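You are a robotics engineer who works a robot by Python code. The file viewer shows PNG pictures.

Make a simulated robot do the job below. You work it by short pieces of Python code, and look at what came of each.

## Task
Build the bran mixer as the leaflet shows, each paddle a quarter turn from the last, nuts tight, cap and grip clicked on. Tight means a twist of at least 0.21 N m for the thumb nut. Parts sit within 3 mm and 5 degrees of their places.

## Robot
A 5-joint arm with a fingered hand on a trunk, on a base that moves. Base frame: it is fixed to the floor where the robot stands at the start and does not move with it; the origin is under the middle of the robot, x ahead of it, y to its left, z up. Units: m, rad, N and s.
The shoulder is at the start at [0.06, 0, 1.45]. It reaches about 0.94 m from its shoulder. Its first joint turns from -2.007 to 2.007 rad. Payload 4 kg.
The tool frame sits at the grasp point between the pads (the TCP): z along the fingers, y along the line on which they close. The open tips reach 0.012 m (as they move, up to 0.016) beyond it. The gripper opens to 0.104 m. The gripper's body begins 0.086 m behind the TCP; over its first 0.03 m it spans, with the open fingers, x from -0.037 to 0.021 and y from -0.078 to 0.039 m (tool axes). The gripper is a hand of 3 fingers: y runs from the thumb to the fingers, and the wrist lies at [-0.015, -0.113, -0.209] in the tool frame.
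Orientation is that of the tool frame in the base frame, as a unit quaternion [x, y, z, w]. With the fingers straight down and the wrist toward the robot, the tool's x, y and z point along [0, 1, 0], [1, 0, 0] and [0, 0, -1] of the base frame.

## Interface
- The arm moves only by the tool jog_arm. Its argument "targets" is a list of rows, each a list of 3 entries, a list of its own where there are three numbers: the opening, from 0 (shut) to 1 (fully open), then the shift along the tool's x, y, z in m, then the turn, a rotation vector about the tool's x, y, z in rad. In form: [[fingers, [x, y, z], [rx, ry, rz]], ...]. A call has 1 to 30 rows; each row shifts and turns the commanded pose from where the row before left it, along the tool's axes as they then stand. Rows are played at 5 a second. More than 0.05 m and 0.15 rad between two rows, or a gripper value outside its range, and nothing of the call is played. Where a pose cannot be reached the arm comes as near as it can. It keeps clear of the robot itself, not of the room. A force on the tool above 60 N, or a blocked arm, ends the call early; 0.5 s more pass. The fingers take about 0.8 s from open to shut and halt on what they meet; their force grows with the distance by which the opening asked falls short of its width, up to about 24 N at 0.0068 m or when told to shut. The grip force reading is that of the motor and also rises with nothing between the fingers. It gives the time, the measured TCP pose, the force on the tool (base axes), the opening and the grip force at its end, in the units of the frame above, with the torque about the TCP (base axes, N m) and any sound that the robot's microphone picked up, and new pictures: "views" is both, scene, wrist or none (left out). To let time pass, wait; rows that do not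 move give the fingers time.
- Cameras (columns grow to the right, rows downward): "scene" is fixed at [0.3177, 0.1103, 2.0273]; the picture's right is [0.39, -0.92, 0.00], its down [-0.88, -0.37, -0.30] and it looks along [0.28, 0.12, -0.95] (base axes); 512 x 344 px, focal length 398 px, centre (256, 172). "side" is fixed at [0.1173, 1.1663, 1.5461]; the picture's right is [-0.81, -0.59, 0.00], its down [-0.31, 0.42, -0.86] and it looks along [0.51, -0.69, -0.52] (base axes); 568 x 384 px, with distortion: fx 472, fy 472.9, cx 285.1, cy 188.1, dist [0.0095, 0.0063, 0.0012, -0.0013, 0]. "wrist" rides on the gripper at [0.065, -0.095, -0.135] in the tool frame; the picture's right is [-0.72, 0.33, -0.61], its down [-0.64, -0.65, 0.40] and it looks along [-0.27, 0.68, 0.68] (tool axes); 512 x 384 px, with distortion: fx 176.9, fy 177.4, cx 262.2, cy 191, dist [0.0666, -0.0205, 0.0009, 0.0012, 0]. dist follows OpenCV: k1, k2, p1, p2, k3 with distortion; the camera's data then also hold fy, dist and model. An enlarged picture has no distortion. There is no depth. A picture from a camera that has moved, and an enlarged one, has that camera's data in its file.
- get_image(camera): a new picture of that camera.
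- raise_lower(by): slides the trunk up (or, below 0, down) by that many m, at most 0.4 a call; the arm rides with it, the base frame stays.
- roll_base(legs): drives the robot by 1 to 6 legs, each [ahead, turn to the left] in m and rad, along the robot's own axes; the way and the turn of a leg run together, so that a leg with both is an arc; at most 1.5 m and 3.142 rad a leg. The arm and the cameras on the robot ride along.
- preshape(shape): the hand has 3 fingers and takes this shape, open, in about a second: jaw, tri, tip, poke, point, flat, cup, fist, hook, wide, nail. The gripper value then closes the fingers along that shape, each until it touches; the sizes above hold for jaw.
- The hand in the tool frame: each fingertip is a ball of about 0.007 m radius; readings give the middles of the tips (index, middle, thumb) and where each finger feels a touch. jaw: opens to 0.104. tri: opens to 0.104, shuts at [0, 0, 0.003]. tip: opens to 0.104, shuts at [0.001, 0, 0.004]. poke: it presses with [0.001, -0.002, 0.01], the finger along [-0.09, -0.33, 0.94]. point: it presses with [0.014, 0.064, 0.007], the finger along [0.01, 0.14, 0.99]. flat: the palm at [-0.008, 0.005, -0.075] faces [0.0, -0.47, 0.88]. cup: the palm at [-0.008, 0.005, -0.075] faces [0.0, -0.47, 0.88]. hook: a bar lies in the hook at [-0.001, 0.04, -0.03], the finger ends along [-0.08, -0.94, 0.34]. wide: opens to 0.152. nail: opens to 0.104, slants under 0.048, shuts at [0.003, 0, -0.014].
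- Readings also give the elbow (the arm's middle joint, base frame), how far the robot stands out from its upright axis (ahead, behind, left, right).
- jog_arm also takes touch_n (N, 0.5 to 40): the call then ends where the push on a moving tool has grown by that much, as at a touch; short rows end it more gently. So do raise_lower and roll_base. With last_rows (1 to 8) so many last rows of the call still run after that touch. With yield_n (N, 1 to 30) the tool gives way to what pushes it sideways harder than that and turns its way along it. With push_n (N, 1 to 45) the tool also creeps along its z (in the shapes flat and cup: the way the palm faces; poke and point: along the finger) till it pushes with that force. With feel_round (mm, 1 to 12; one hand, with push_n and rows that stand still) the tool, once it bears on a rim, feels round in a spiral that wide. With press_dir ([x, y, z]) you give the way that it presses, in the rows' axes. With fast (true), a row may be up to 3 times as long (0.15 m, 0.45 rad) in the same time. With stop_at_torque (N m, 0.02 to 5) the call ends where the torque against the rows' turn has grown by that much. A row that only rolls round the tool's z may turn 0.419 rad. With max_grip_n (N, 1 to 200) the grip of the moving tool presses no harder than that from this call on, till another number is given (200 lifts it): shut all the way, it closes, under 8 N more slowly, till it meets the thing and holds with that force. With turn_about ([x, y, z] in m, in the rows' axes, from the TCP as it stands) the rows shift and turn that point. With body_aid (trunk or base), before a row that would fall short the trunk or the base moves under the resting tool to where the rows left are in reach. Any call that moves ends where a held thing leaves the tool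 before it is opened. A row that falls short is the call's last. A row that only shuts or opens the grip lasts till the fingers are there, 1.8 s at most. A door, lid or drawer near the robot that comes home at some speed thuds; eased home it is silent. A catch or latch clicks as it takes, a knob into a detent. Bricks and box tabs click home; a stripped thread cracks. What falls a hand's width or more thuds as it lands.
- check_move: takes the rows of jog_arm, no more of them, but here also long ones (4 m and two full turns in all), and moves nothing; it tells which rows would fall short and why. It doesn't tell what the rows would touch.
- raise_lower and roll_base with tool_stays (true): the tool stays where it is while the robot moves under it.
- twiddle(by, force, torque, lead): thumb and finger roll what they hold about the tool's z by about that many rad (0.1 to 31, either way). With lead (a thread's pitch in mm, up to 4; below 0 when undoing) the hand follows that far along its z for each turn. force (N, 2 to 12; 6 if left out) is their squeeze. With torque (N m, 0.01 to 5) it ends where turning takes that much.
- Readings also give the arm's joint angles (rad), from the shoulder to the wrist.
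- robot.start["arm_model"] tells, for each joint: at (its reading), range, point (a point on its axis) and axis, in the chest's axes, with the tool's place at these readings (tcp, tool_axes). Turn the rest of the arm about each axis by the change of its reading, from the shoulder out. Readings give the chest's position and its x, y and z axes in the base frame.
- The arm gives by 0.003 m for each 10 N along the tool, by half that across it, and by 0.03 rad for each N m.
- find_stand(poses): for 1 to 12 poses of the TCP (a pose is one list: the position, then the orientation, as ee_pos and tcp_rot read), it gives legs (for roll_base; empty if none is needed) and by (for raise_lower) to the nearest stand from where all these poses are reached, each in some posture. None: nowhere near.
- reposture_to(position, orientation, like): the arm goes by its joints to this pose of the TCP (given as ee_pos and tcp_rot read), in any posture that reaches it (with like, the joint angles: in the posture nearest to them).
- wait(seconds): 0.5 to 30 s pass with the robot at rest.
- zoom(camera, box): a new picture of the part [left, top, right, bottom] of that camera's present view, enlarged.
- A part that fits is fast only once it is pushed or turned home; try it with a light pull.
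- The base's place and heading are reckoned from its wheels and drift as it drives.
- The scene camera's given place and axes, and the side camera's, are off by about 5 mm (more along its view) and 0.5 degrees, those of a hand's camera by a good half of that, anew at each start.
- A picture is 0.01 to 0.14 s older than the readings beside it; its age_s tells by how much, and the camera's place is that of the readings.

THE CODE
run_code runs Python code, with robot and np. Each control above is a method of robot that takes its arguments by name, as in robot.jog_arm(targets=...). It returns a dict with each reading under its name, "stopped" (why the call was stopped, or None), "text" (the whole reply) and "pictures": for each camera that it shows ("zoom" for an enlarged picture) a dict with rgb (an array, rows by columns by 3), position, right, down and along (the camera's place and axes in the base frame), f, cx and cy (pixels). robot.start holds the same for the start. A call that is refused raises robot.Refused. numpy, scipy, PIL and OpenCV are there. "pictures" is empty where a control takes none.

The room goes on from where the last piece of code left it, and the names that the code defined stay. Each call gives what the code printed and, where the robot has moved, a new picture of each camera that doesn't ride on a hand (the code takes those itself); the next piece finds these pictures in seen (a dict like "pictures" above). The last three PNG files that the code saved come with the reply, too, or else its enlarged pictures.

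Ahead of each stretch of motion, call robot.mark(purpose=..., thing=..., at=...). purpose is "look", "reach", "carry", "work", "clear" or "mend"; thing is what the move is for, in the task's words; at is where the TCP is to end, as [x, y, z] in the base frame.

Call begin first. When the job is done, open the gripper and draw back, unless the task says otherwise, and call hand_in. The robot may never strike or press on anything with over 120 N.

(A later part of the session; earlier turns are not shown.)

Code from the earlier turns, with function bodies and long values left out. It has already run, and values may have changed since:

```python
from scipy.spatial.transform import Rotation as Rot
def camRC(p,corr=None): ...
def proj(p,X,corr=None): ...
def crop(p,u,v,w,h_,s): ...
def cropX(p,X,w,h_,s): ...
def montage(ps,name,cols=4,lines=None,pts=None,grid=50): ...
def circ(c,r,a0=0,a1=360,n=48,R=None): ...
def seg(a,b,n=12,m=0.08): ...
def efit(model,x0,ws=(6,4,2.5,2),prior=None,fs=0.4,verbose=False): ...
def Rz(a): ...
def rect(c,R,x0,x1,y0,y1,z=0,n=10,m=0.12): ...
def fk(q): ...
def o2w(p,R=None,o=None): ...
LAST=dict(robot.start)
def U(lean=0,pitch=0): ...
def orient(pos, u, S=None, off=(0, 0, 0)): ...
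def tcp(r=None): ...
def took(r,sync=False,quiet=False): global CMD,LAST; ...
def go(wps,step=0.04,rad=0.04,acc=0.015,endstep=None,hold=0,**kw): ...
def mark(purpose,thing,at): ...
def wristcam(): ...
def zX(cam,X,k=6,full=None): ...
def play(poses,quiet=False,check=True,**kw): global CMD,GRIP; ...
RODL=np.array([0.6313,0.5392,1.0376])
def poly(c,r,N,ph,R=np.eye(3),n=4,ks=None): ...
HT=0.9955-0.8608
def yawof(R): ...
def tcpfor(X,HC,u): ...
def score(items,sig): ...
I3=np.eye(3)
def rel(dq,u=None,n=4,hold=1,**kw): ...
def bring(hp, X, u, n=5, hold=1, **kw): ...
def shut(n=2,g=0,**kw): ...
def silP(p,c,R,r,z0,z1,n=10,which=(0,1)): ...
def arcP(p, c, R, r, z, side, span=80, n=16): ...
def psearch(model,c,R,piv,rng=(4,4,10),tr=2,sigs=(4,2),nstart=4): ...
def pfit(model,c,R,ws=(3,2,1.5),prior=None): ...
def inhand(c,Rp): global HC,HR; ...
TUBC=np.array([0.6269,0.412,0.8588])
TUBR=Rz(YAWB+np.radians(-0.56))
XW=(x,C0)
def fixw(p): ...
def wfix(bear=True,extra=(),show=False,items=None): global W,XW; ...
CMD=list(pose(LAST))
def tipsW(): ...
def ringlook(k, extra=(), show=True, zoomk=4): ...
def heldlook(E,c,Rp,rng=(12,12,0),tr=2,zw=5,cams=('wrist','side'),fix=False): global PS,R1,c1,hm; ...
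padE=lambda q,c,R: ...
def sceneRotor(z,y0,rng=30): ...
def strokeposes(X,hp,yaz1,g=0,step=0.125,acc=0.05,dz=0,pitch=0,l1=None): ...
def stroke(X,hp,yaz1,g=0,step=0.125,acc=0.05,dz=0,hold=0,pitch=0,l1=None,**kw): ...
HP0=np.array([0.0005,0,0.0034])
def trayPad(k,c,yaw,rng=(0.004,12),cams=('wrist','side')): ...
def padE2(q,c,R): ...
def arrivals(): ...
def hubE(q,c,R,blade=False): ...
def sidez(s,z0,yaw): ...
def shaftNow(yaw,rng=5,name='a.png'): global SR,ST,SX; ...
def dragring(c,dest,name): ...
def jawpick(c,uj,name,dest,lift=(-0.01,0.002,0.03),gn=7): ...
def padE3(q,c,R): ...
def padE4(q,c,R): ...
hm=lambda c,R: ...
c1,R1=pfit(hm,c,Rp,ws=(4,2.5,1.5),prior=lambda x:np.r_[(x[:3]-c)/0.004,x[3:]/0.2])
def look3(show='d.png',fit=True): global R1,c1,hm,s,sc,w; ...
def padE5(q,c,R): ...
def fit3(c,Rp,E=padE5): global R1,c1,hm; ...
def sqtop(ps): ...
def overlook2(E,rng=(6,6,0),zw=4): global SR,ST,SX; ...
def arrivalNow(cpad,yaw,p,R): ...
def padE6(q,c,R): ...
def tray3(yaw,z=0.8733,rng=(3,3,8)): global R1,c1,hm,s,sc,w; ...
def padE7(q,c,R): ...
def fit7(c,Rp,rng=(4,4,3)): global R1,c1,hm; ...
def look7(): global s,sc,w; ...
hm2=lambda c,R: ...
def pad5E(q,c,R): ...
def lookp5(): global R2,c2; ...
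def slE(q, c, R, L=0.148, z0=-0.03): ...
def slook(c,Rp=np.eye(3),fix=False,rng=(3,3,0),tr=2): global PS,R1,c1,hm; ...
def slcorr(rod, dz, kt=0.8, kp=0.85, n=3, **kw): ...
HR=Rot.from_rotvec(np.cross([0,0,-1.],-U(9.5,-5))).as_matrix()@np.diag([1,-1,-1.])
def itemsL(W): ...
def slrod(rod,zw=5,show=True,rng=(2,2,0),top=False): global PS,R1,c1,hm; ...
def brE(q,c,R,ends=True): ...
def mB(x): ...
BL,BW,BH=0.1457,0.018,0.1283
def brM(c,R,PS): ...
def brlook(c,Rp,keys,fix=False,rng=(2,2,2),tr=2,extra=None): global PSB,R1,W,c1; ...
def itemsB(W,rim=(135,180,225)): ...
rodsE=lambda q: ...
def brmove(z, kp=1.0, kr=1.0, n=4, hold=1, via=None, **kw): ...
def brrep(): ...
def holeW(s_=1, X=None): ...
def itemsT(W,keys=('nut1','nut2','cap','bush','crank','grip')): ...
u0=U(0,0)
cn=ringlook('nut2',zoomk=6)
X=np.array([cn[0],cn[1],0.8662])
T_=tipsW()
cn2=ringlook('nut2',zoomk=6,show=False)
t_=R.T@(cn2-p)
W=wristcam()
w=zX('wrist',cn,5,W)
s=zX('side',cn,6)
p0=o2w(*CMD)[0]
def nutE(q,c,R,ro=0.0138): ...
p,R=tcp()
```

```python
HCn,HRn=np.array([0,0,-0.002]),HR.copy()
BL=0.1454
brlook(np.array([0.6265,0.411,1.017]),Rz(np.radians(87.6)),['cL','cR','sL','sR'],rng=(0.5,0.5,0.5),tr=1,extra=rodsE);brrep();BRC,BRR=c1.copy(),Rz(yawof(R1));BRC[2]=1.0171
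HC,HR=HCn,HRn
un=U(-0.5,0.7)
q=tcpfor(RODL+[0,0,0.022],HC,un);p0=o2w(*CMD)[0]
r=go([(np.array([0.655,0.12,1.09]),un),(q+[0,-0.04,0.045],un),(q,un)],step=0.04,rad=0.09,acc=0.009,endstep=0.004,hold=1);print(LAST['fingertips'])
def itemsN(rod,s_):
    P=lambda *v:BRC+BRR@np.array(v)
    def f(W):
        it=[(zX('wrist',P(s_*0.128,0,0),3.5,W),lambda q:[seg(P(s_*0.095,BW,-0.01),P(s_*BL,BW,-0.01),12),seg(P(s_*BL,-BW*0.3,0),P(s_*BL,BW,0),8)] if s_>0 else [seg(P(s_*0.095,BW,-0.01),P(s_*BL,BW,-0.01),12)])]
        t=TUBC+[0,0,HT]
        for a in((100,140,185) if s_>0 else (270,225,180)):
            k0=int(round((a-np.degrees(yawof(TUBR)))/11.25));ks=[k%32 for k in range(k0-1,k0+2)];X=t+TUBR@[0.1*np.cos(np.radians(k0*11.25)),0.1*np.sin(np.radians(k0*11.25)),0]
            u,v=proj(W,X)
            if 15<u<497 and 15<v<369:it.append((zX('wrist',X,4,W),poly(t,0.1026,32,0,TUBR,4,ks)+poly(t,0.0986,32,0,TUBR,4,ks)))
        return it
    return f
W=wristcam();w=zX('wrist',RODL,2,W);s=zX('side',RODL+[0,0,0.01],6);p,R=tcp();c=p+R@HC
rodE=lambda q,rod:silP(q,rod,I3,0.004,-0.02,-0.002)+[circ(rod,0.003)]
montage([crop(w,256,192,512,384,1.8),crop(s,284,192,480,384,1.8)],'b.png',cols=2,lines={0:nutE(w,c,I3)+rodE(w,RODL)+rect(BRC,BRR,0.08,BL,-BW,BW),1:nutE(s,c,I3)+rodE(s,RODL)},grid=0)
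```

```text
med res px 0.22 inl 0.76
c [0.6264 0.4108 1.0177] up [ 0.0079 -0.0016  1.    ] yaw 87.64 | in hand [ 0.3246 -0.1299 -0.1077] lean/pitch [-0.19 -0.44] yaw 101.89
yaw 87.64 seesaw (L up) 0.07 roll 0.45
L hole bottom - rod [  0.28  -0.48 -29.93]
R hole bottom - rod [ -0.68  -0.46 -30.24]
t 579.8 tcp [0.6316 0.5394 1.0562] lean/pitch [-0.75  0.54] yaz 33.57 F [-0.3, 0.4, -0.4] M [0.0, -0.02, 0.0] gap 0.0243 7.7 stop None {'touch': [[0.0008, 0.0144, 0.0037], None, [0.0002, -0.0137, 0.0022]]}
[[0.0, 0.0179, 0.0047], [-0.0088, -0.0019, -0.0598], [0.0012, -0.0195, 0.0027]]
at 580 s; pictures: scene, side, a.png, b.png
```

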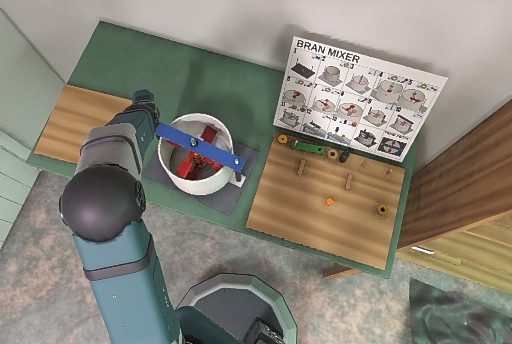

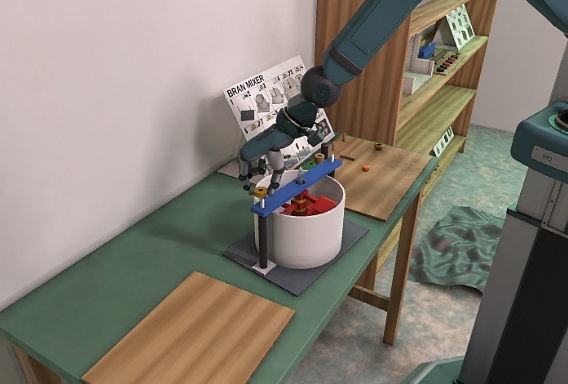

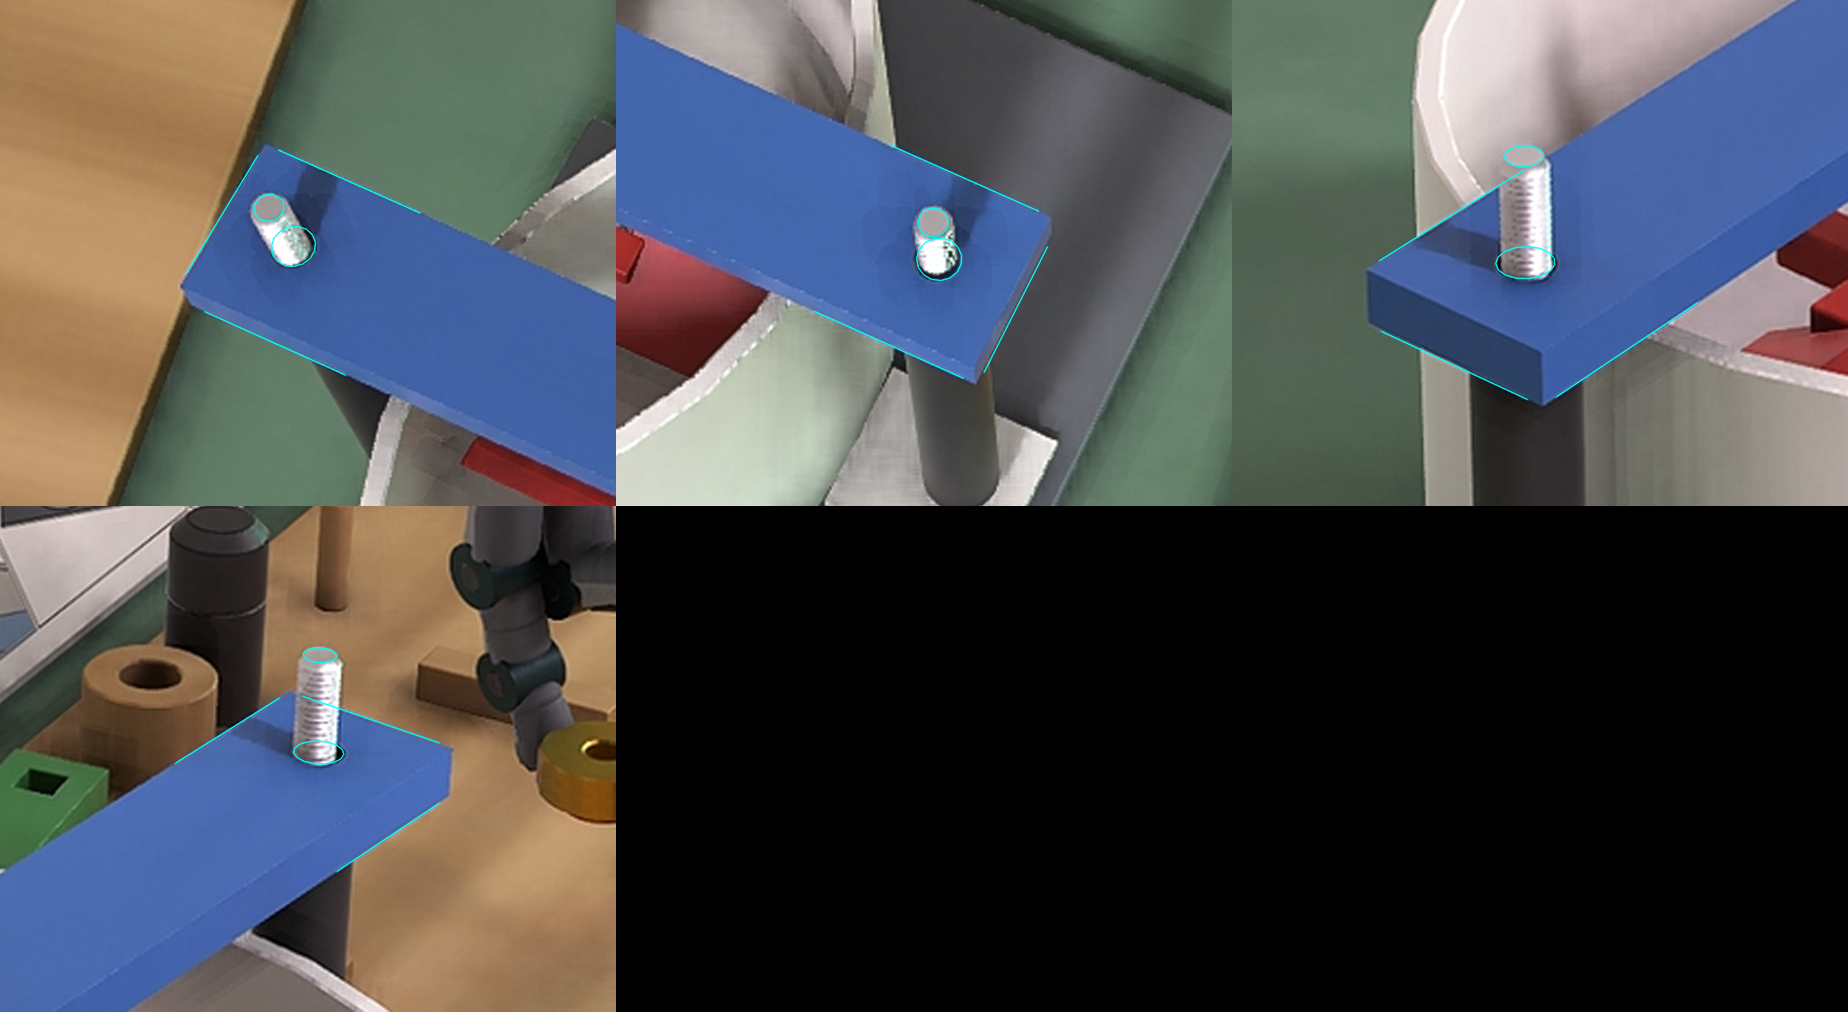

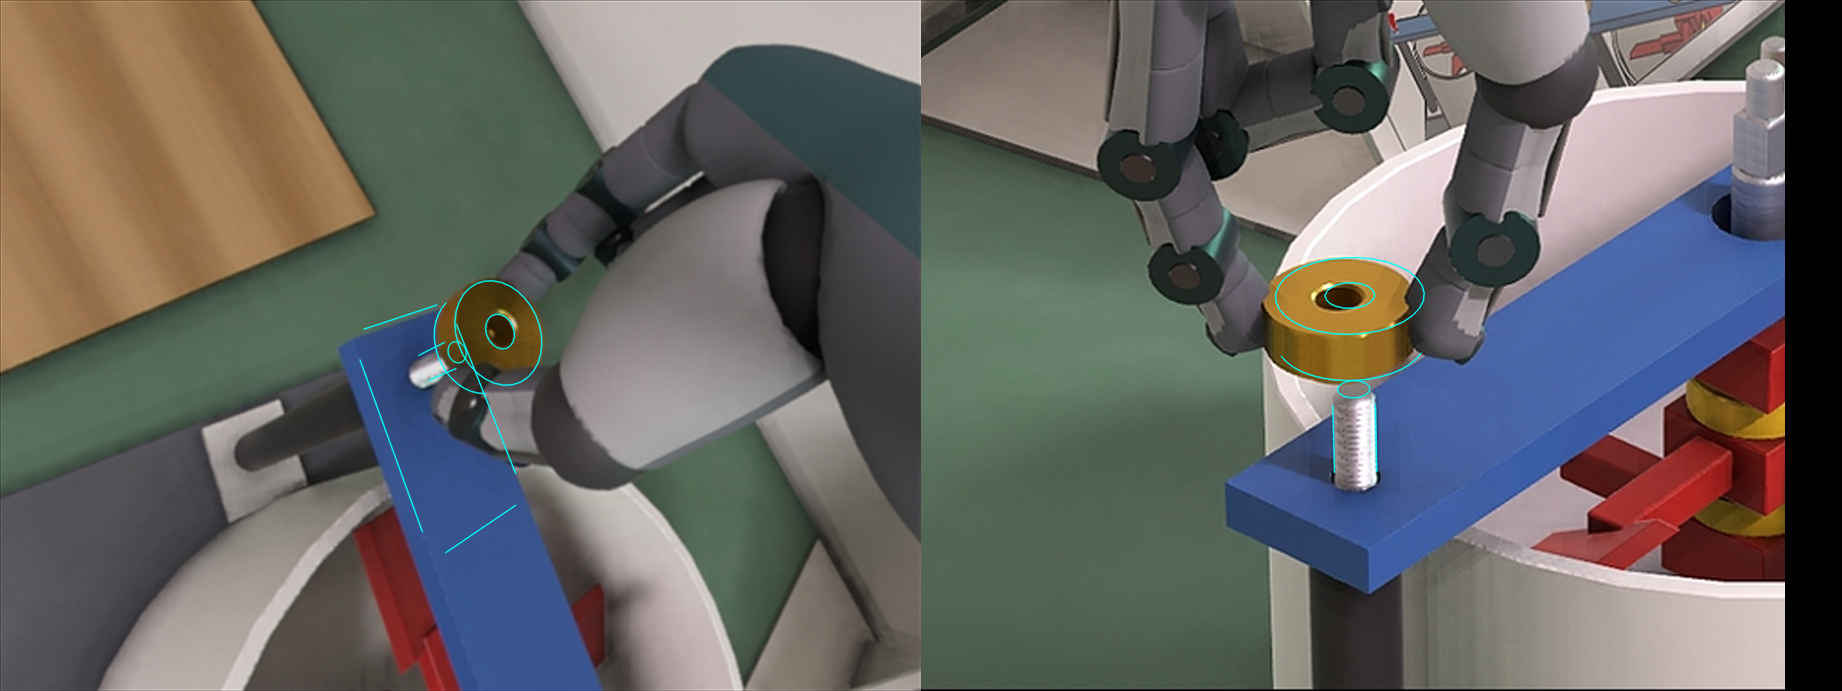

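```python
def itemsN(rod,s_):
    P=lambda *v:BRC+BRR@np.array(v)
    def f(W):
        def near(q):
            v=BRR.T@(camRC(q)[1]-BRC);sy=1 if v[1]>0 else -1
            L=[seg(P(s_*0.085,sy*BW,-0.01),P(s_*BL,sy*BW,-0.01),14)]+silP(q,rod,I3,0.004,-0.0195,-0.014,5)
            L+=[seg(P(s_*BL,-BW*0.2*sy,z_),P(s_*BL,sy*BW,z_),8) for z_ in [0 if v[0]*s_<BL else -0.01]]
            return L
        it=[(zX('wrist',P(s_*0.125,0.008,0),4,W),near)]
        t=TUBC+[0,0,HT]
        for a in((115,150,190) if s_>0 else (245,210,175)):
            k0=int(round((a-np.degrees(yawof(TUBR)))/11.25));ks=[k%32 for k in range(k0-1,k0+2)];X=t+TUBR@[0.1*np.cos(np.radians(k0*11.25)),0.1*np.sin(np.radians(k0*11.25)),0]
            u,v=proj(W,X)
            if 15<u<497 and 15<v<369 and ((X-camRC(W)[1])@camRC(W)[0])[2]>0.03:it.append((zX('wrist',X,4,W),poly(t,0.1026,32,0,TUBR,4,ks)+poly(t,0.0986,32,0,TUBR,4,ks)))
        return it
    return f
def nutE(q,c,R,ro=0.0138):
    return [circ(c,ro,n=32,R=R),circ(c,0.0049,n=20,R=R),arcP(q,c,R,ro,-0.010,1,70)]
def nutlook(rod,s_,c=None,Rp=None,cams=('wrist','side'),rng=(5,5,0),tr=2):
    global c1,R1,PS
    if 'wrist' in cams:wfix(items=itemsN(rod,s_))
    if c is None:
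        p,R=tcp();x,C0=XW;Q=Rot.from_rotvec(x[3:]).as_matrix();c=Q@(p+R@HC-C0)+C0+x[:3];Rp=Q@R@HR
    PS=[fixw(zX('wrist',c-[0,0,0.008],5,W)) if k=='wrist' else zX(k,c,6) for k in cams]
    hm=lambda c,R:[(q,Q) for q in PS for Q in nutE(q,c,R)]
    c1,R1=psearch(hm,c,Rp,c,rng=rng,tr=tr,nstart=2);c1,R1=pfit(hm,c1,R1,prior=lambda x:np.r_[(x[:3]-c)/0.004,x[3:]/0.2])
    ims=[crop(q,256,192,512,384,1.5) if q['cam']=='wrist' else cropX(q,c1-[0,0,0.01],230,192,3) for q in PS]
    montage(ims,'a.png',cols=len(ims) if len(ims)<3 else 2,lines={i:nutE(q,c1,R1)+rodE(q,rod) for i,q in enumerate(PS)},grid=0)
    inhand(c1,R1);b=c1-0.014*R1[:,2];print('nut bottom - rod',((b-rod)*1000).round(2),'tilt',np.degrees(R1[:2,2]).round(2));return b
b=nutlook(RODL,1)
```

```text
med res px 0.12 inl 0.97
camera shift mm [-0.4312 -3.4078  1.5207] rot deg [1.2984 0.0021 0.4144]
med res px 0.29 inl 0.66
c [0.6334 0.5406 1.0578] up [0.0001 0.0049 1.    ] yaw 49.69 | in hand [ 0.      0.0022 -0.0017] lean/pitch [-0.98  0.38] yaw 16.12
nut bottom - rod [2.12 1.37 6.2 ] tilt [0.01 0.28]
at 580 s; pictures: a.png
```

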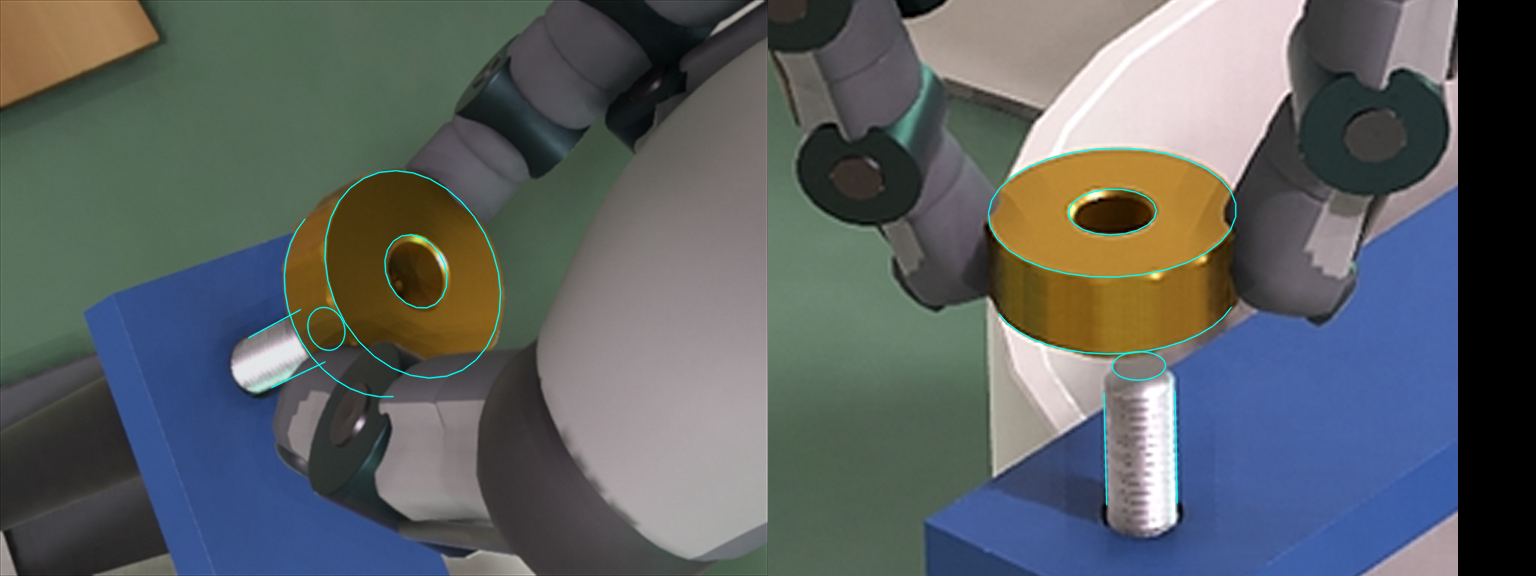

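```python
r=rel([-0.0017,-0.0011,-0.0042],n=3,hold=1)
b=nutlook(RODL,1)
```

```text
t 580.7 tcp [0.6291 0.5371 1.0509] lean/pitch [-0.7   0.64] yaz 33.57 F [0.0, -0.2, -0.5] M [-0.01, 0.01, 0.02] gap 0.0243 7.9 stop None {'touch': [[0.0009, 0.0135, 0.0042], None, [-0.0004, -0.0125, 0.003]]}
med res px 0.14 inl 0.92
camera shift mm [-1.777  -2.9728  1.6332] rot deg [1.2722 0.0033 0.3598]
med res px 0.23 inl 0.68
c [0.6303 0.539  1.0533] up [-0.0071  0.0037  1.    ] yaw 50.12 | in hand [ 0.001   0.0021 -0.0025] lean/pitch [-1.1   0.86] yaw 16.55
nut bottom - rod [-0.86 -0.22  1.73] tilt [-0.4   0.21]
at 581 s; pictures: scene, side, a.png
```

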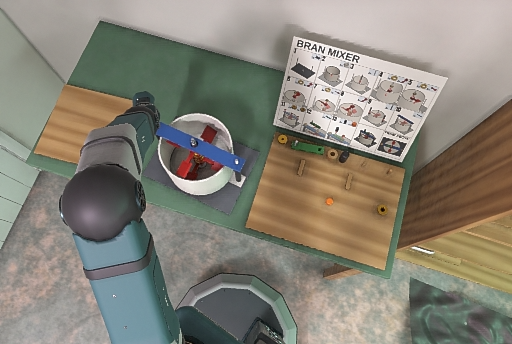

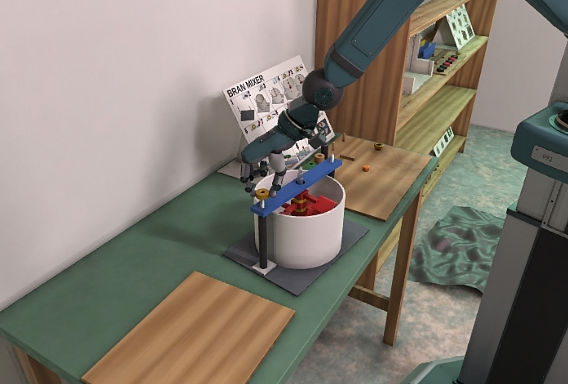

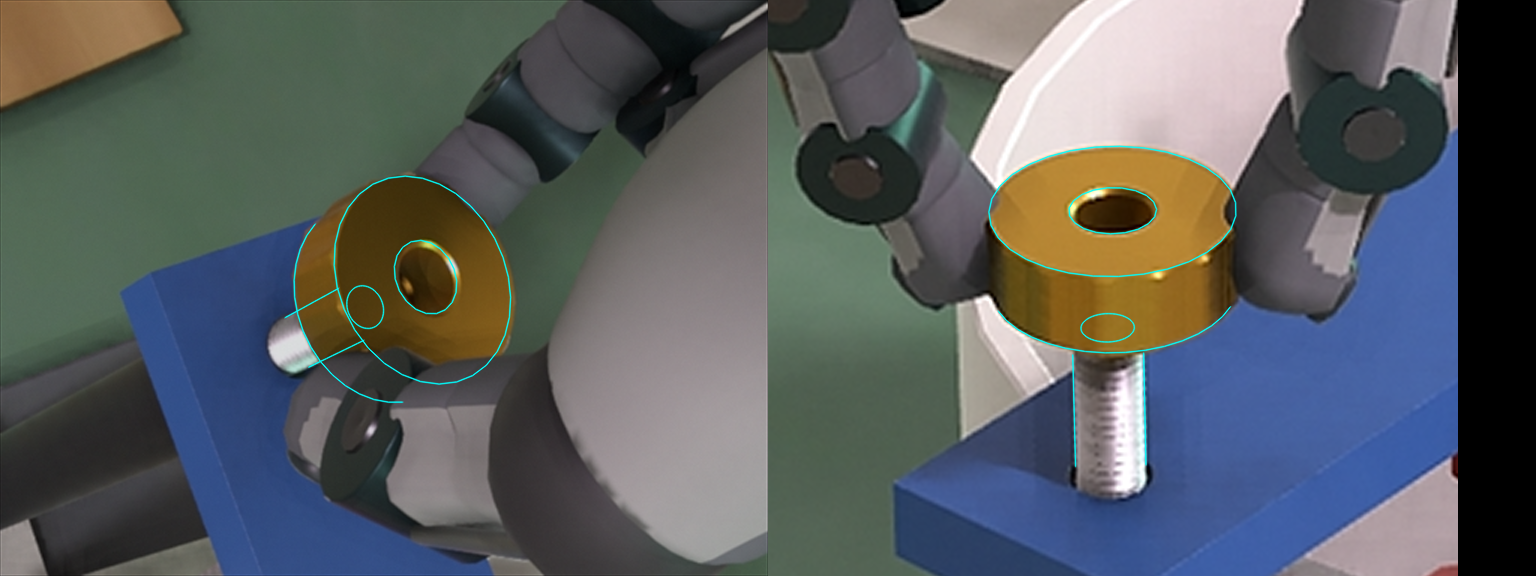

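```python
r=rel([0.0005,0.0001,-0.003],n=2,hold=0,touch_n=2.5)
if not r['stopped']:r=rel([0,0,-0.014],n=8,hold=0,touch_n=2.5)
b=nutlook(RODL,1);print(LAST['text'])
```

```text
t 581.4 tcp [0.6304 0.5373 1.0495] lean/pitch [-0.7   0.64] yaz 33.57 F [-0.8, -0.2, -0.1] M [-0.02, -0.02, -0.01] gap 0.0243 8.0 stop None {'touch': [[-0.0007, 0.0138, 0.004], None, [-0.0003, -0.0131, 0.0029]]}
t 583.7 tcp [0.6293 0.5375 1.0357] lean/pitch [-0.75  0.54] yaz 33.57 F [-0.2, 0.0, -0.9] M [0.0, -0.02, 0.0] gap 0.0238 8.0 stop stopped in row 8: the force on the tool changed by as much as was asked; the commanded pose now lies on the row's line, as far along as the tool got {'touch': [[0.0, 0.0146, 0.0045], None, [0.0001, -0.0123, 0.0017]]}
med res px 0.09 inl 0.97
camera shift mm [1.1168 0.9327 1.039 ] rot deg [0.0406 0.0315 0.2569]
med res px 0.18 inl 0.85
c [0.6309 0.5396 1.0369] up [-0.0024  0.0095  1.    ] yaw 51.76 | in hand [ 0.0009  0.0026 -0.0012] lean/pitch [-1.28  0.35] yaw 18.19
nut bottom - rod [ -0.36   0.28 -14.74] tilt [-0.14  0.54]
t: 583.7
ee_pos: [0.6309, 0.5421, 1.0372]
tcp_rot: [0.475, 0.88, -0.001, -0.008]
ft_force: [-0.2, 0.0, -0.9]
moment: [0.0, -0.02, 0.0]
finger_gap: 0.0238
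finger_force: 8.0
shape: tip
fingertips: [[0.0002, 0.0191, 0.0044], [-0.0088, -0.0019, -0.0598], [0.001, -0.018, 0.0027]]
touch: [[0.0, 0.0146, 0.0045], -, [0.0001, -0.0123, 0.0017]]
joint angles: [0.773, 0.778, 0.0, 1.775, 0.0, -0.049, 0.017]
elbow: [0.36, 0.3373, 1.5211]
joints allow a turn about the tool's z of: [0.0, 0.0]
trunk travel left (down, up): [-0.819, 0.171]
robot x, y, heading: [0.1285, 0.1308, 1.366]
stands out: [0.546, 0.286, 0.326, 0.458]
chest position: [0.1279, 0.1316, 1.3054]
chest axes: [[0.2014, 0.9795, -0.0001], [-0.9795, 0.2014, 0.0002], [0.0002, 0.0001, 1.0]]
stopped in row 8: the force on the tool changed by as much as was asked; the commanded pose now lies on the row's line, as far along as the tool got
at 584 s; pictures: scene, side, a.png
```

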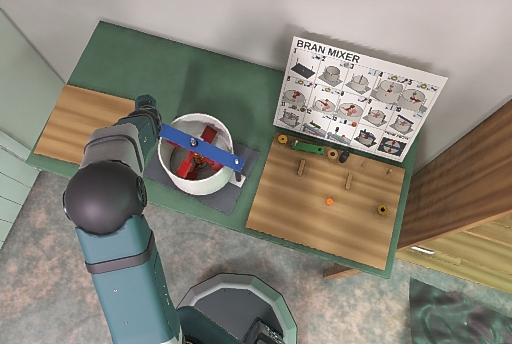

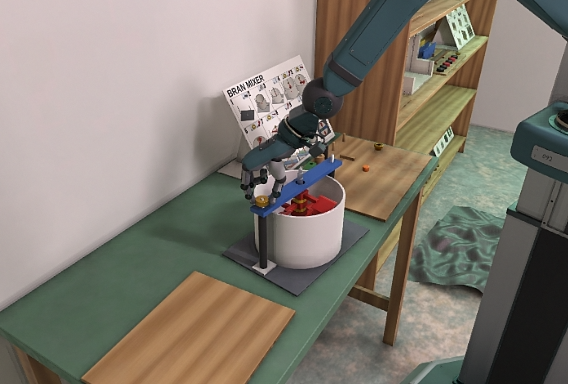

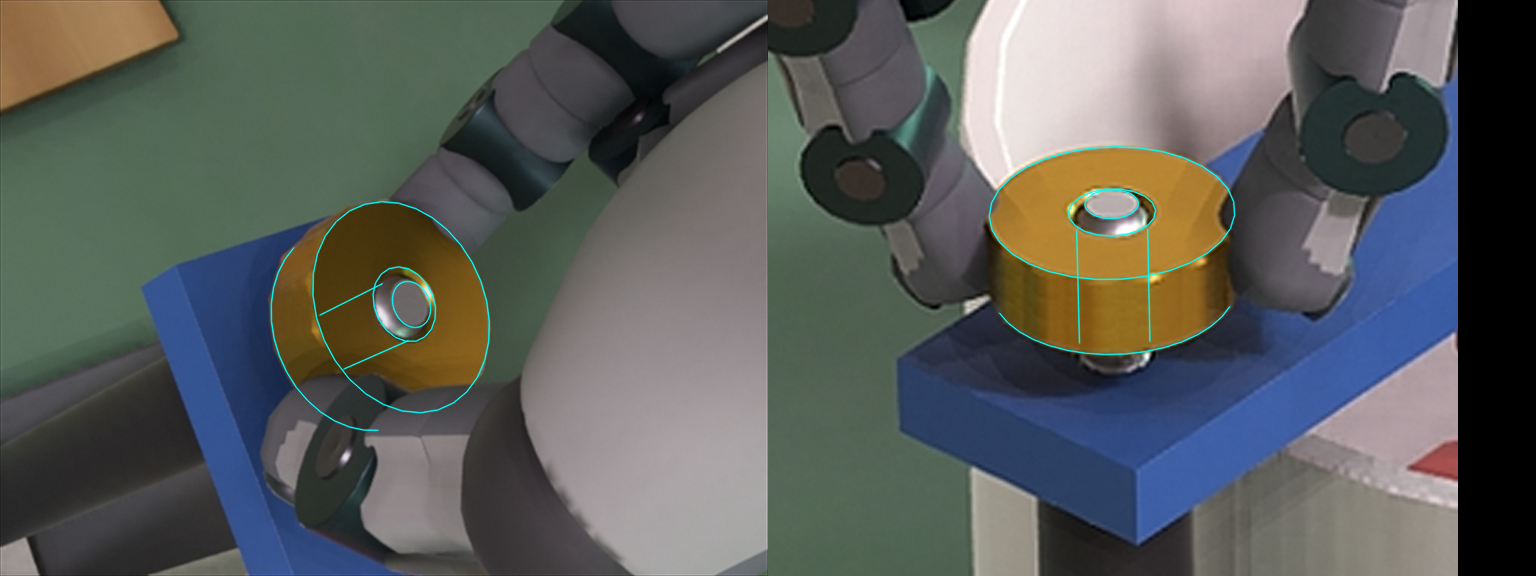

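```python
r=rel([0,0,-0.004],n=4,hold=0,touch_n=4)
b=nutlook(RODL,1)
```

```text
t 585.1 tcp [0.6307 0.5376 1.0353] lean/pitch [-0.75  0.54] yaz 33.57 F [-1.5, 0.7, 2.1] M [0.0, -0.04, -0.02] gap 0.0242 8.0 stop stopped in row 4: the force on the tool changed by as much as was asked; the commanded pose now lies on the row's line, as far along as the tool got {'touch': [[0.0, 0.0141, 0.0032], None, [-0.0003, -0.0135, 0.0021]]}
med res px 0.1 inl 1.0
camera shift mm [0.3589 0.8651 0.0743] rot deg [0.05   0.0367 0.0433]
med res px 0.19 inl 0.84
c [0.6309 0.5396 1.0368] up [-0.0027  0.0074  1.    ] yaw 55.23 | in hand [ 0.0016  0.0014 -0.0016] lean/pitch [-1.19  0.43] yaw 21.66
nut bottom - rod [ -0.32   0.33 -14.79] tilt [-0.15  0.42]
at 585 s; pictures: scene, side, a.png
```

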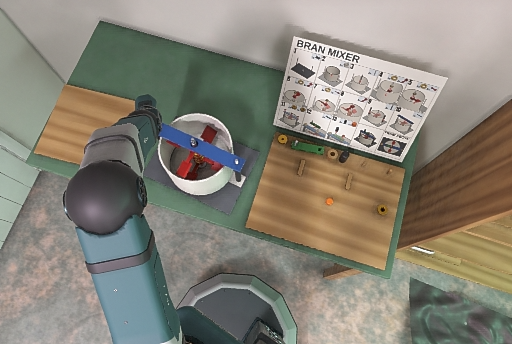

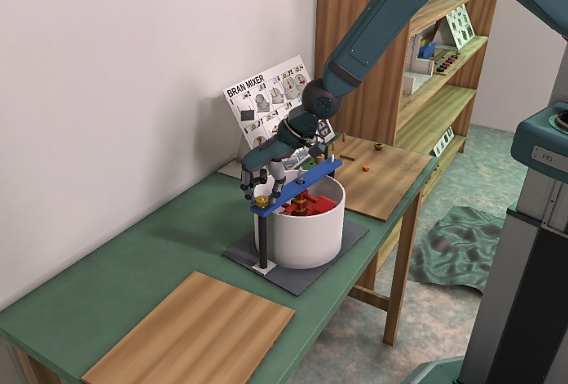

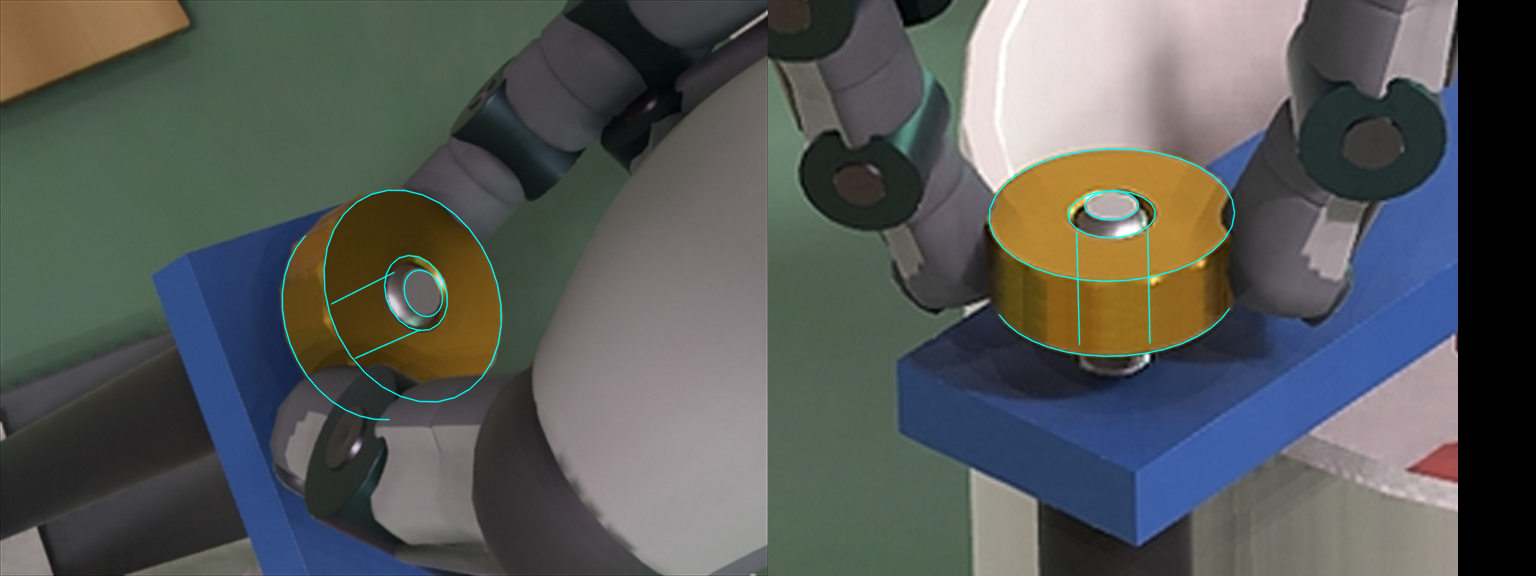

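```python
HPN=np.array([0.0005,0.0005,0.0034])
mark('work','thumb nut 1',(RODL[0],RODL[1],1.034))
pc,Rc=o2w(*CMD);Xn=pc+Rc@HPN
r=stroke(Xn,HPN,None,g=0,l1=-50,dz=-0.0003,hold=0,touch_n=9)
def nutz(rod,z0,cams=('side',),show=True):
    # nut on its rod: height and small offset/tilt
    global c1,R1,PS
    c=np.array([rod[0],rod[1],z0]);PS=[zX(k,c,6) for k in cams]
    E=lambda q,c:[circ(c,0.0138,n=32),circ(c,0.0049,n=20),arcP(q,c,I3,0.0138,-0.010,1,70)]
    G=max((score([(q,np.concatenate(E(q,c+[0,0,dz])),1) for q in PS],1.5),dz) for dz in np.arange(-0.007,0.003,0.0003))
    v=camRC(PS[0])[1]-c;e=np.cross([0,0,1],v);e/=np.linalg.norm(e)
    x=efit(lambda x:[(q,Q) for q in PS for Q in E(q,c+e*x[1]+[0,0,x[0]])],[G[1],0],ws=(2,1.5));c1=c+e*x[1]+[0,0,x[0]]
    if show:montage([cropX(q,c1-[0,0,0.005],260,200,3) for q in PS],'a.png',cols=len(PS),lines={i:E(q,c1) for i,q in enumerate(PS)},grid=0)
    print('nut top',round(c1[2],5),'side',round(x[1]*1000,2));return c1[2]
nutz(RODL,1.0368);print(LAST['fingertips'])
```

```text
t 588.0 tcp [0.6292 0.5351 1.033 ] lean/pitch [-50.07  -0.07] yaz -13.38 F [1.6, -0.5, 1.5] M [-0.03, -0.06, 0.0] gap 0.0246 8.6 stop None {'touch': [[-0.0011, 0.0137, 0.0039], None, [-0.0003, -0.0127, 0.003]]}
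nut top 1.03627 side -0.13
[[0.001, 0.0186, 0.0046], [-0.0088, -0.0019, -0.0598], [0.0003, -0.0185, 0.0021]]
at 588 s; pictures: scene, side, a.png
```

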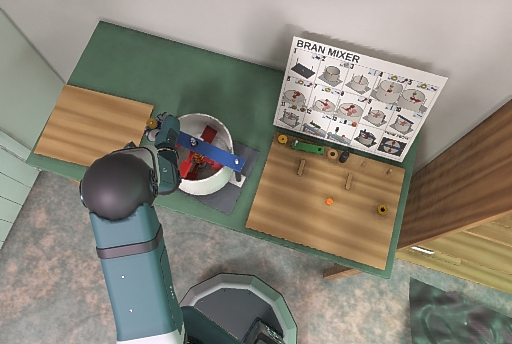

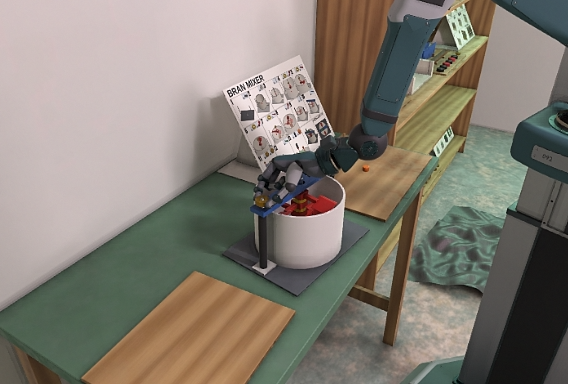

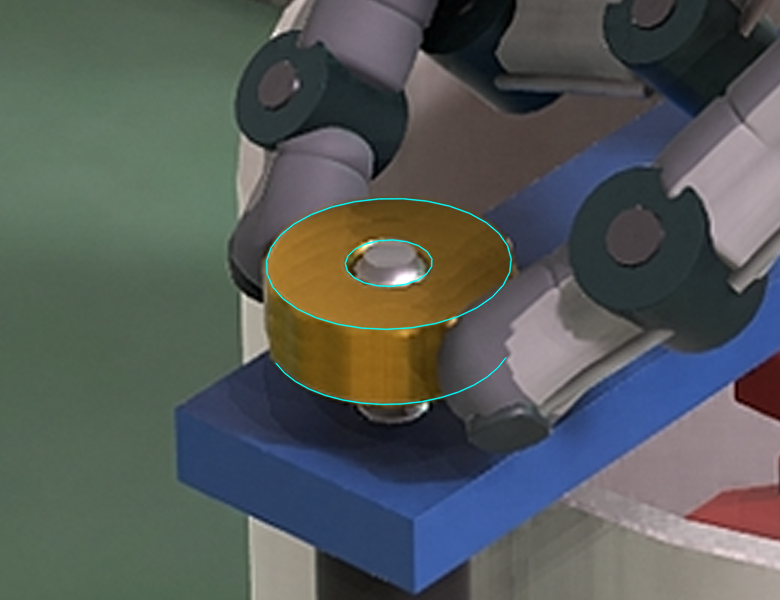

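```python
pc,Rc=o2w(*CMD)
Ru=orient(Xn,U(0,0),None,HPN);ey=Ru[:,1].copy();ey[2]=0;ey/=np.linalg.norm(ey)
Xs_=Xn+[0,0,0.0015]
poses=strokeposes(Xs_,HPN,None,g=1,l1=0,step=0.14,acc=0.06)
n=len(poses);out=[(0.5,pc,Rc)]
for i,(g,a,Rr) in enumerate(poses):
    t=np.clip((i-1)/(n-2),0,1);t=t*t*(3-2*t);X_=a+Rr@HPN-ey*0.030*t;u_=Rr.T@[0,0,-1.];R_=orient(X_,u_,None,HPN)
    out.append((min(1,0.7+0.2*i),X_-R_@HPN,R_))
r=play(out);print(LAST['fingertips'],[t.round(4) for t in tipsW()])
zt=nutz(RODL,1.0363,show=False)
s=zX('side',RODL+[0.01,0.01,0.01],6);T_=tipsW()
montage([cropX(s,RODL+[0.01,0.01,0.01],400,330,3)],'b.png',cols=1,lines={0:[circ(T_[0],0.007),circ(c1,0.0138)]},grid=0)
```

```text
t 591.7 tcp [0.6052 0.5215 1.0341] lean/pitch [0.01 0.26] yaz 34.49 F [0.0, 0.0, -0.3] M [0.02, 0.02, 0.02] gap 0.1035 0.1 stop None {}
[[-0.0002, 0.0583, 0.0013], [-0.0097, -0.0043, -0.0466], [0.0003, -0.0589, 0.002]] [array([0.6534, 0.5544, 1.0325]), array([0.6074, 0.5112, 1.0807]), array([0.5565, 0.4884, 1.0323])]
nut top 1.03636 side 0.01
at 592 s; pictures: scene, side, b.png
```

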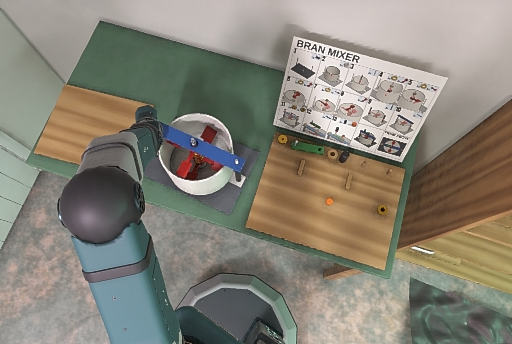

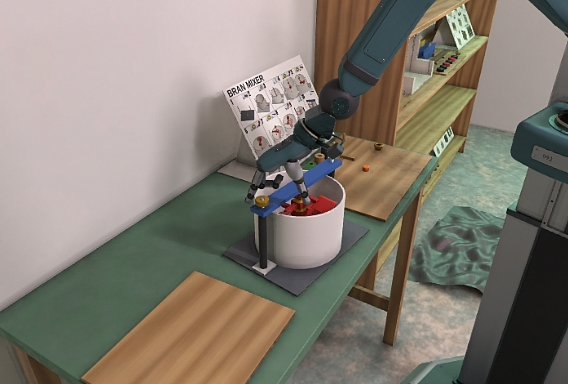

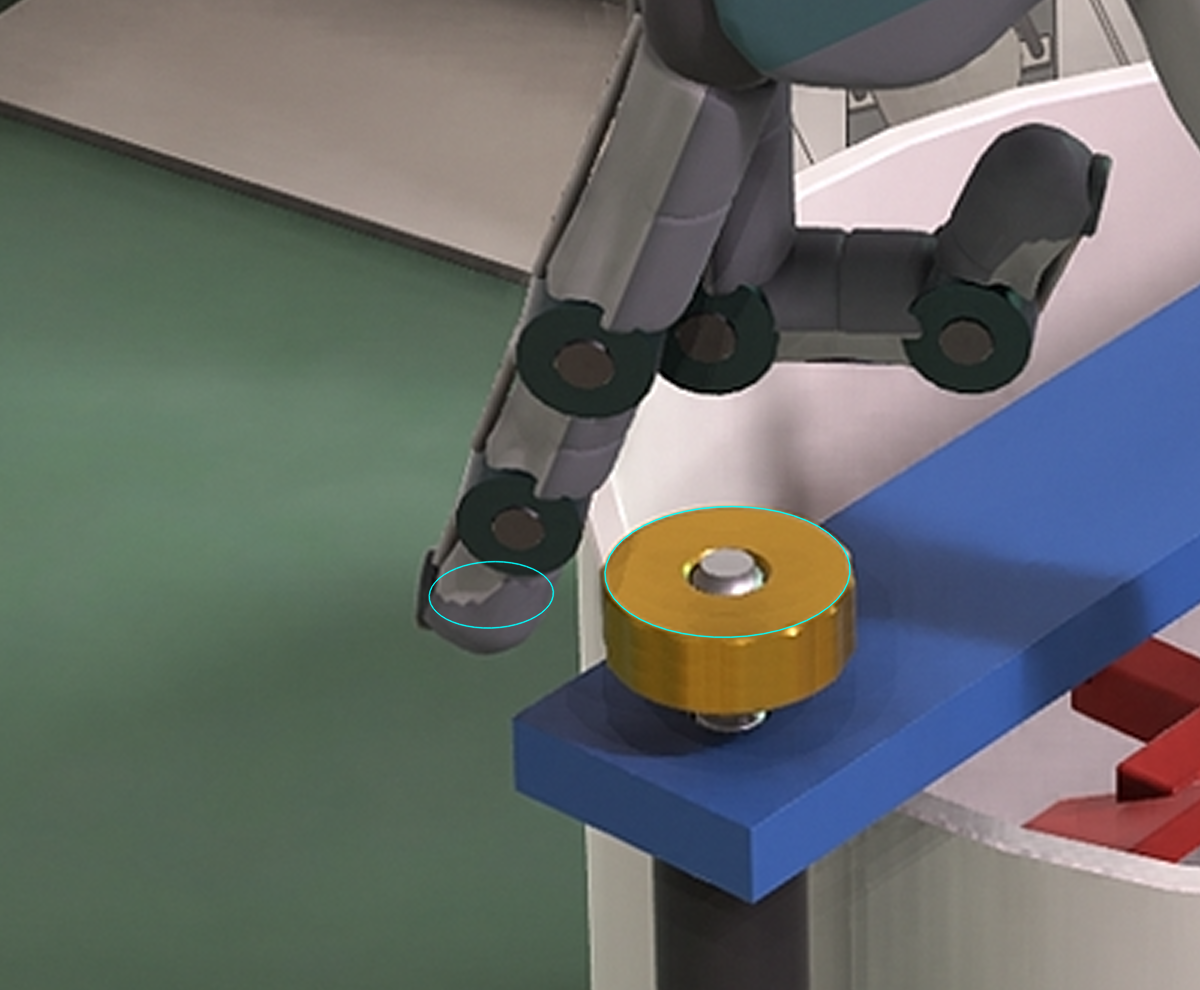

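```python
HPI=np.array([0.0,0.0583,0.0015]);AXL=np.array([0.6308,0.5382])
def orbit(ax,turns,rad,z1,npr=18,pitch=15,nin=3,rout=None,**kw):
    pc,Rc=o2w(*CMD);B=pc+Rc@HPI;v=B[:2]-ax;r0=np.linalg.norm(v);a0=np.arctan2(v[1],v[0]);u_=Rc.T@[0,0,-1.];l0=np.degrees([np.arctan2(u_[0],u_[2]),np.arcsin(u_[1])])
    st=2*np.pi/npr;n=int(round(turns*npr))+2;i=np.arange(n);w_=np.minimum(1,np.minimum((i+1)/3,(n-i)/3));a=a0-np.cumsum(w_)/w_.sum()*turns*2*np.pi;out=[]
    for k in range(n):
        t=min(1,(k+1)/nin);rr=r0+(rad-r0)*t
        if rout is not None and k>=n-3:rr=rad+(rout-rad)*(k-n+4)/3
        X=np.r_[ax+rr*np.array([np.cos(a[k]),np.sin(a[k])]),B[2]+(z1-B[2])*(k+1)/n];u=U(l0[0]*(1-t),l0[1]+(pitch-l0[1])*t);R=orient(X,u,None,HPI);out.append((1.0,X-R@HPI,R))
    return out
ps=orbit(AXL,1.15,0.0193,1.0312,nin=4)
r=play(ps,touch_n=14)
T_=tipsW();print('ball',T_[0],np.linalg.norm(T_[0][:2]-AXL),LAST['fingertips'])
zt=nutz(RODL,1.035)
```

```text
t 597.9 tcp [0.6025 0.4987 1.0458] lean/pitch [ 0.12 14.85] yaz 33.06 F [2.7, -0.2, 0.9] M [0.01, -0.05, -0.13] gap 0.0962 0.1 stop None {'touch': [[0.0035, 0.0449, 0.0012], None, None]}
ball [0.6405 0.5222 1.0283] 0.01873841891487271 [[-0.0011, 0.0477, 0.0054], [-0.0097, -0.0043, -0.0466], [-0.0002, -0.0603, 0.0018]]
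nut top 1.03547 side -0.07
at 599 s; pictures: scene, side, a.png
```

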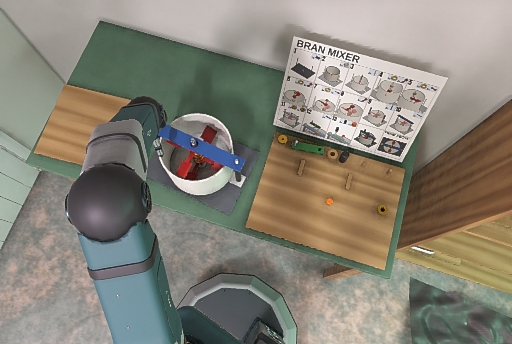

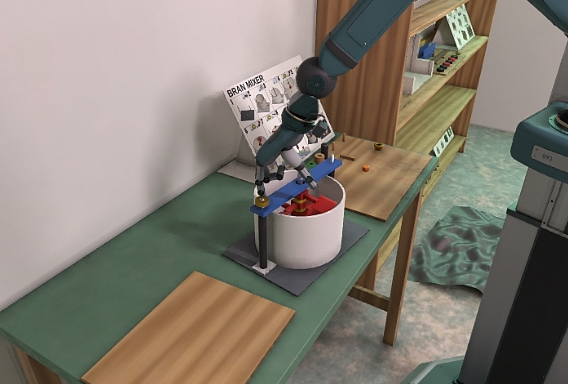

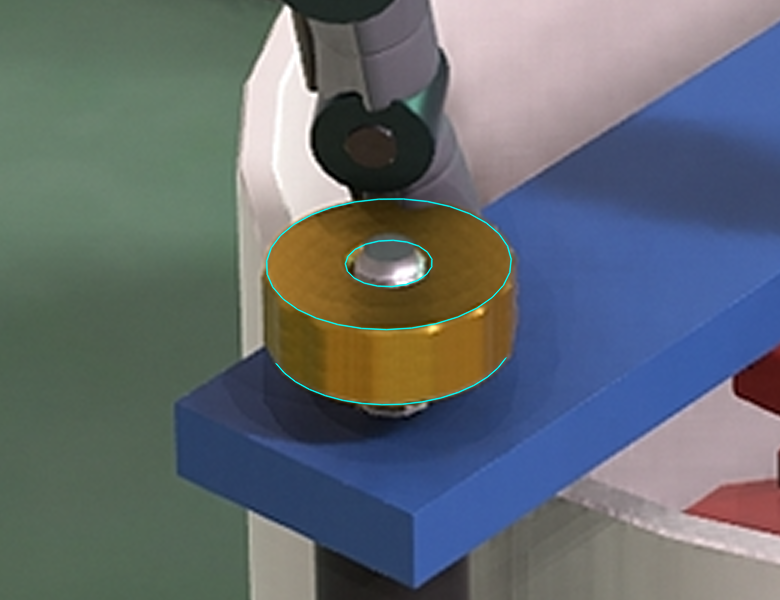

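```python
r=took(robot.wait(seconds=0.6));print(LAST['fingertips'],LAST['text'])
T_=tipsW();W=wristcam();s=zX('side',RODL+[0.0,0.0,0.02],6);w=zX('wrist',RODL+[0,0,0.005],3.5,W)
montage([cropX(s,RODL+[0.0,0.0,0.02],300,330,2.5),crop(w,256,192,512,384,2)],'b.png',cols=2,lines={0:[circ(T_[0],0.007)],1:[circ(T_[0],0.007),circ(c1,0.0138)]},grid=0)
```

```text
t 601.7 tcp [0.6021 0.4983 1.0465] lean/pitch [-0.01 15.06] yaz 32.92 F [1.9, -3.0, -0.1] M [-0.02, -0.03, -0.17] gap 0.0898 0.1 stop None {'touch': [[0.0059, 0.0489, 0.0002], None, None]}
[[0.0008, 0.049, 0.0045], [-0.0097, -0.0043, -0.0466], [-0.0002, -0.0603, 0.0018]] t: 601.7
ee_pos: [0.6035, 0.5031, 1.048]
tcp_rot: [0.476, 0.87, -0.115, -0.063]
ft_force: [1.9, -3.0, -0.1]
mean force: [0.88, -4.22, 0.33]
moment: [-0.02, -0.03, -0.17]
finger_gap: 0.0898
finger_force: 0.1
shape: tip
fingertips: [[0.0008, 0.049, 0.0045], [-0.0097, -0.0043, -0.0466], [-0.0002, -0.0603, 0.0018]]
touch: [[0.0059, 0.0489, 0.0002], -, -]
joint angles: [0.803, 0.731, 0.0, 1.738, 0.0, 0.29, -0.005]
elbow: [0.3557, 0.3269, 1.5337]
trunk travel left (down, up): [-0.819, 0.171]
robot x, y, heading: [0.1285, 0.1308, 1.366]
stands out: [0.516, 0.286, 0.326, 0.453]
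chest position: [0.1267, 0.1301, 1.3063]
chest axes: [[0.2014, 0.9795, 0.0004], [-0.9795, 0.2014, 0.0002], [0.0001, -0.0004, 1.0]]
at 604 s; pictures: scene, side
```

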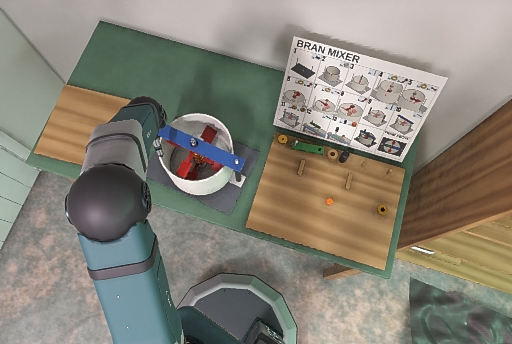

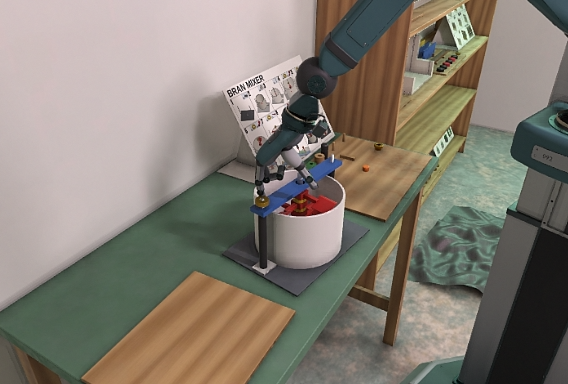

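```python
W=wristcam();s=zX('side',RODL+[0.0,0.0,0.02],6);w=zX('wrist',RODL+[0,0,0.005],3.5,W)
montage([cropX(s,RODL+[0.0,0.0,0.02],300,330,2.2),crop(w,256,192,512,384,1.9)],'c.png',cols=2,lines={0:[circ(T_[0],0.007)],1:[circ(T_[0],0.007),circ(c1,0.0138)]},grid=0)
```

```text
at 607 s; pictures: c.png
```

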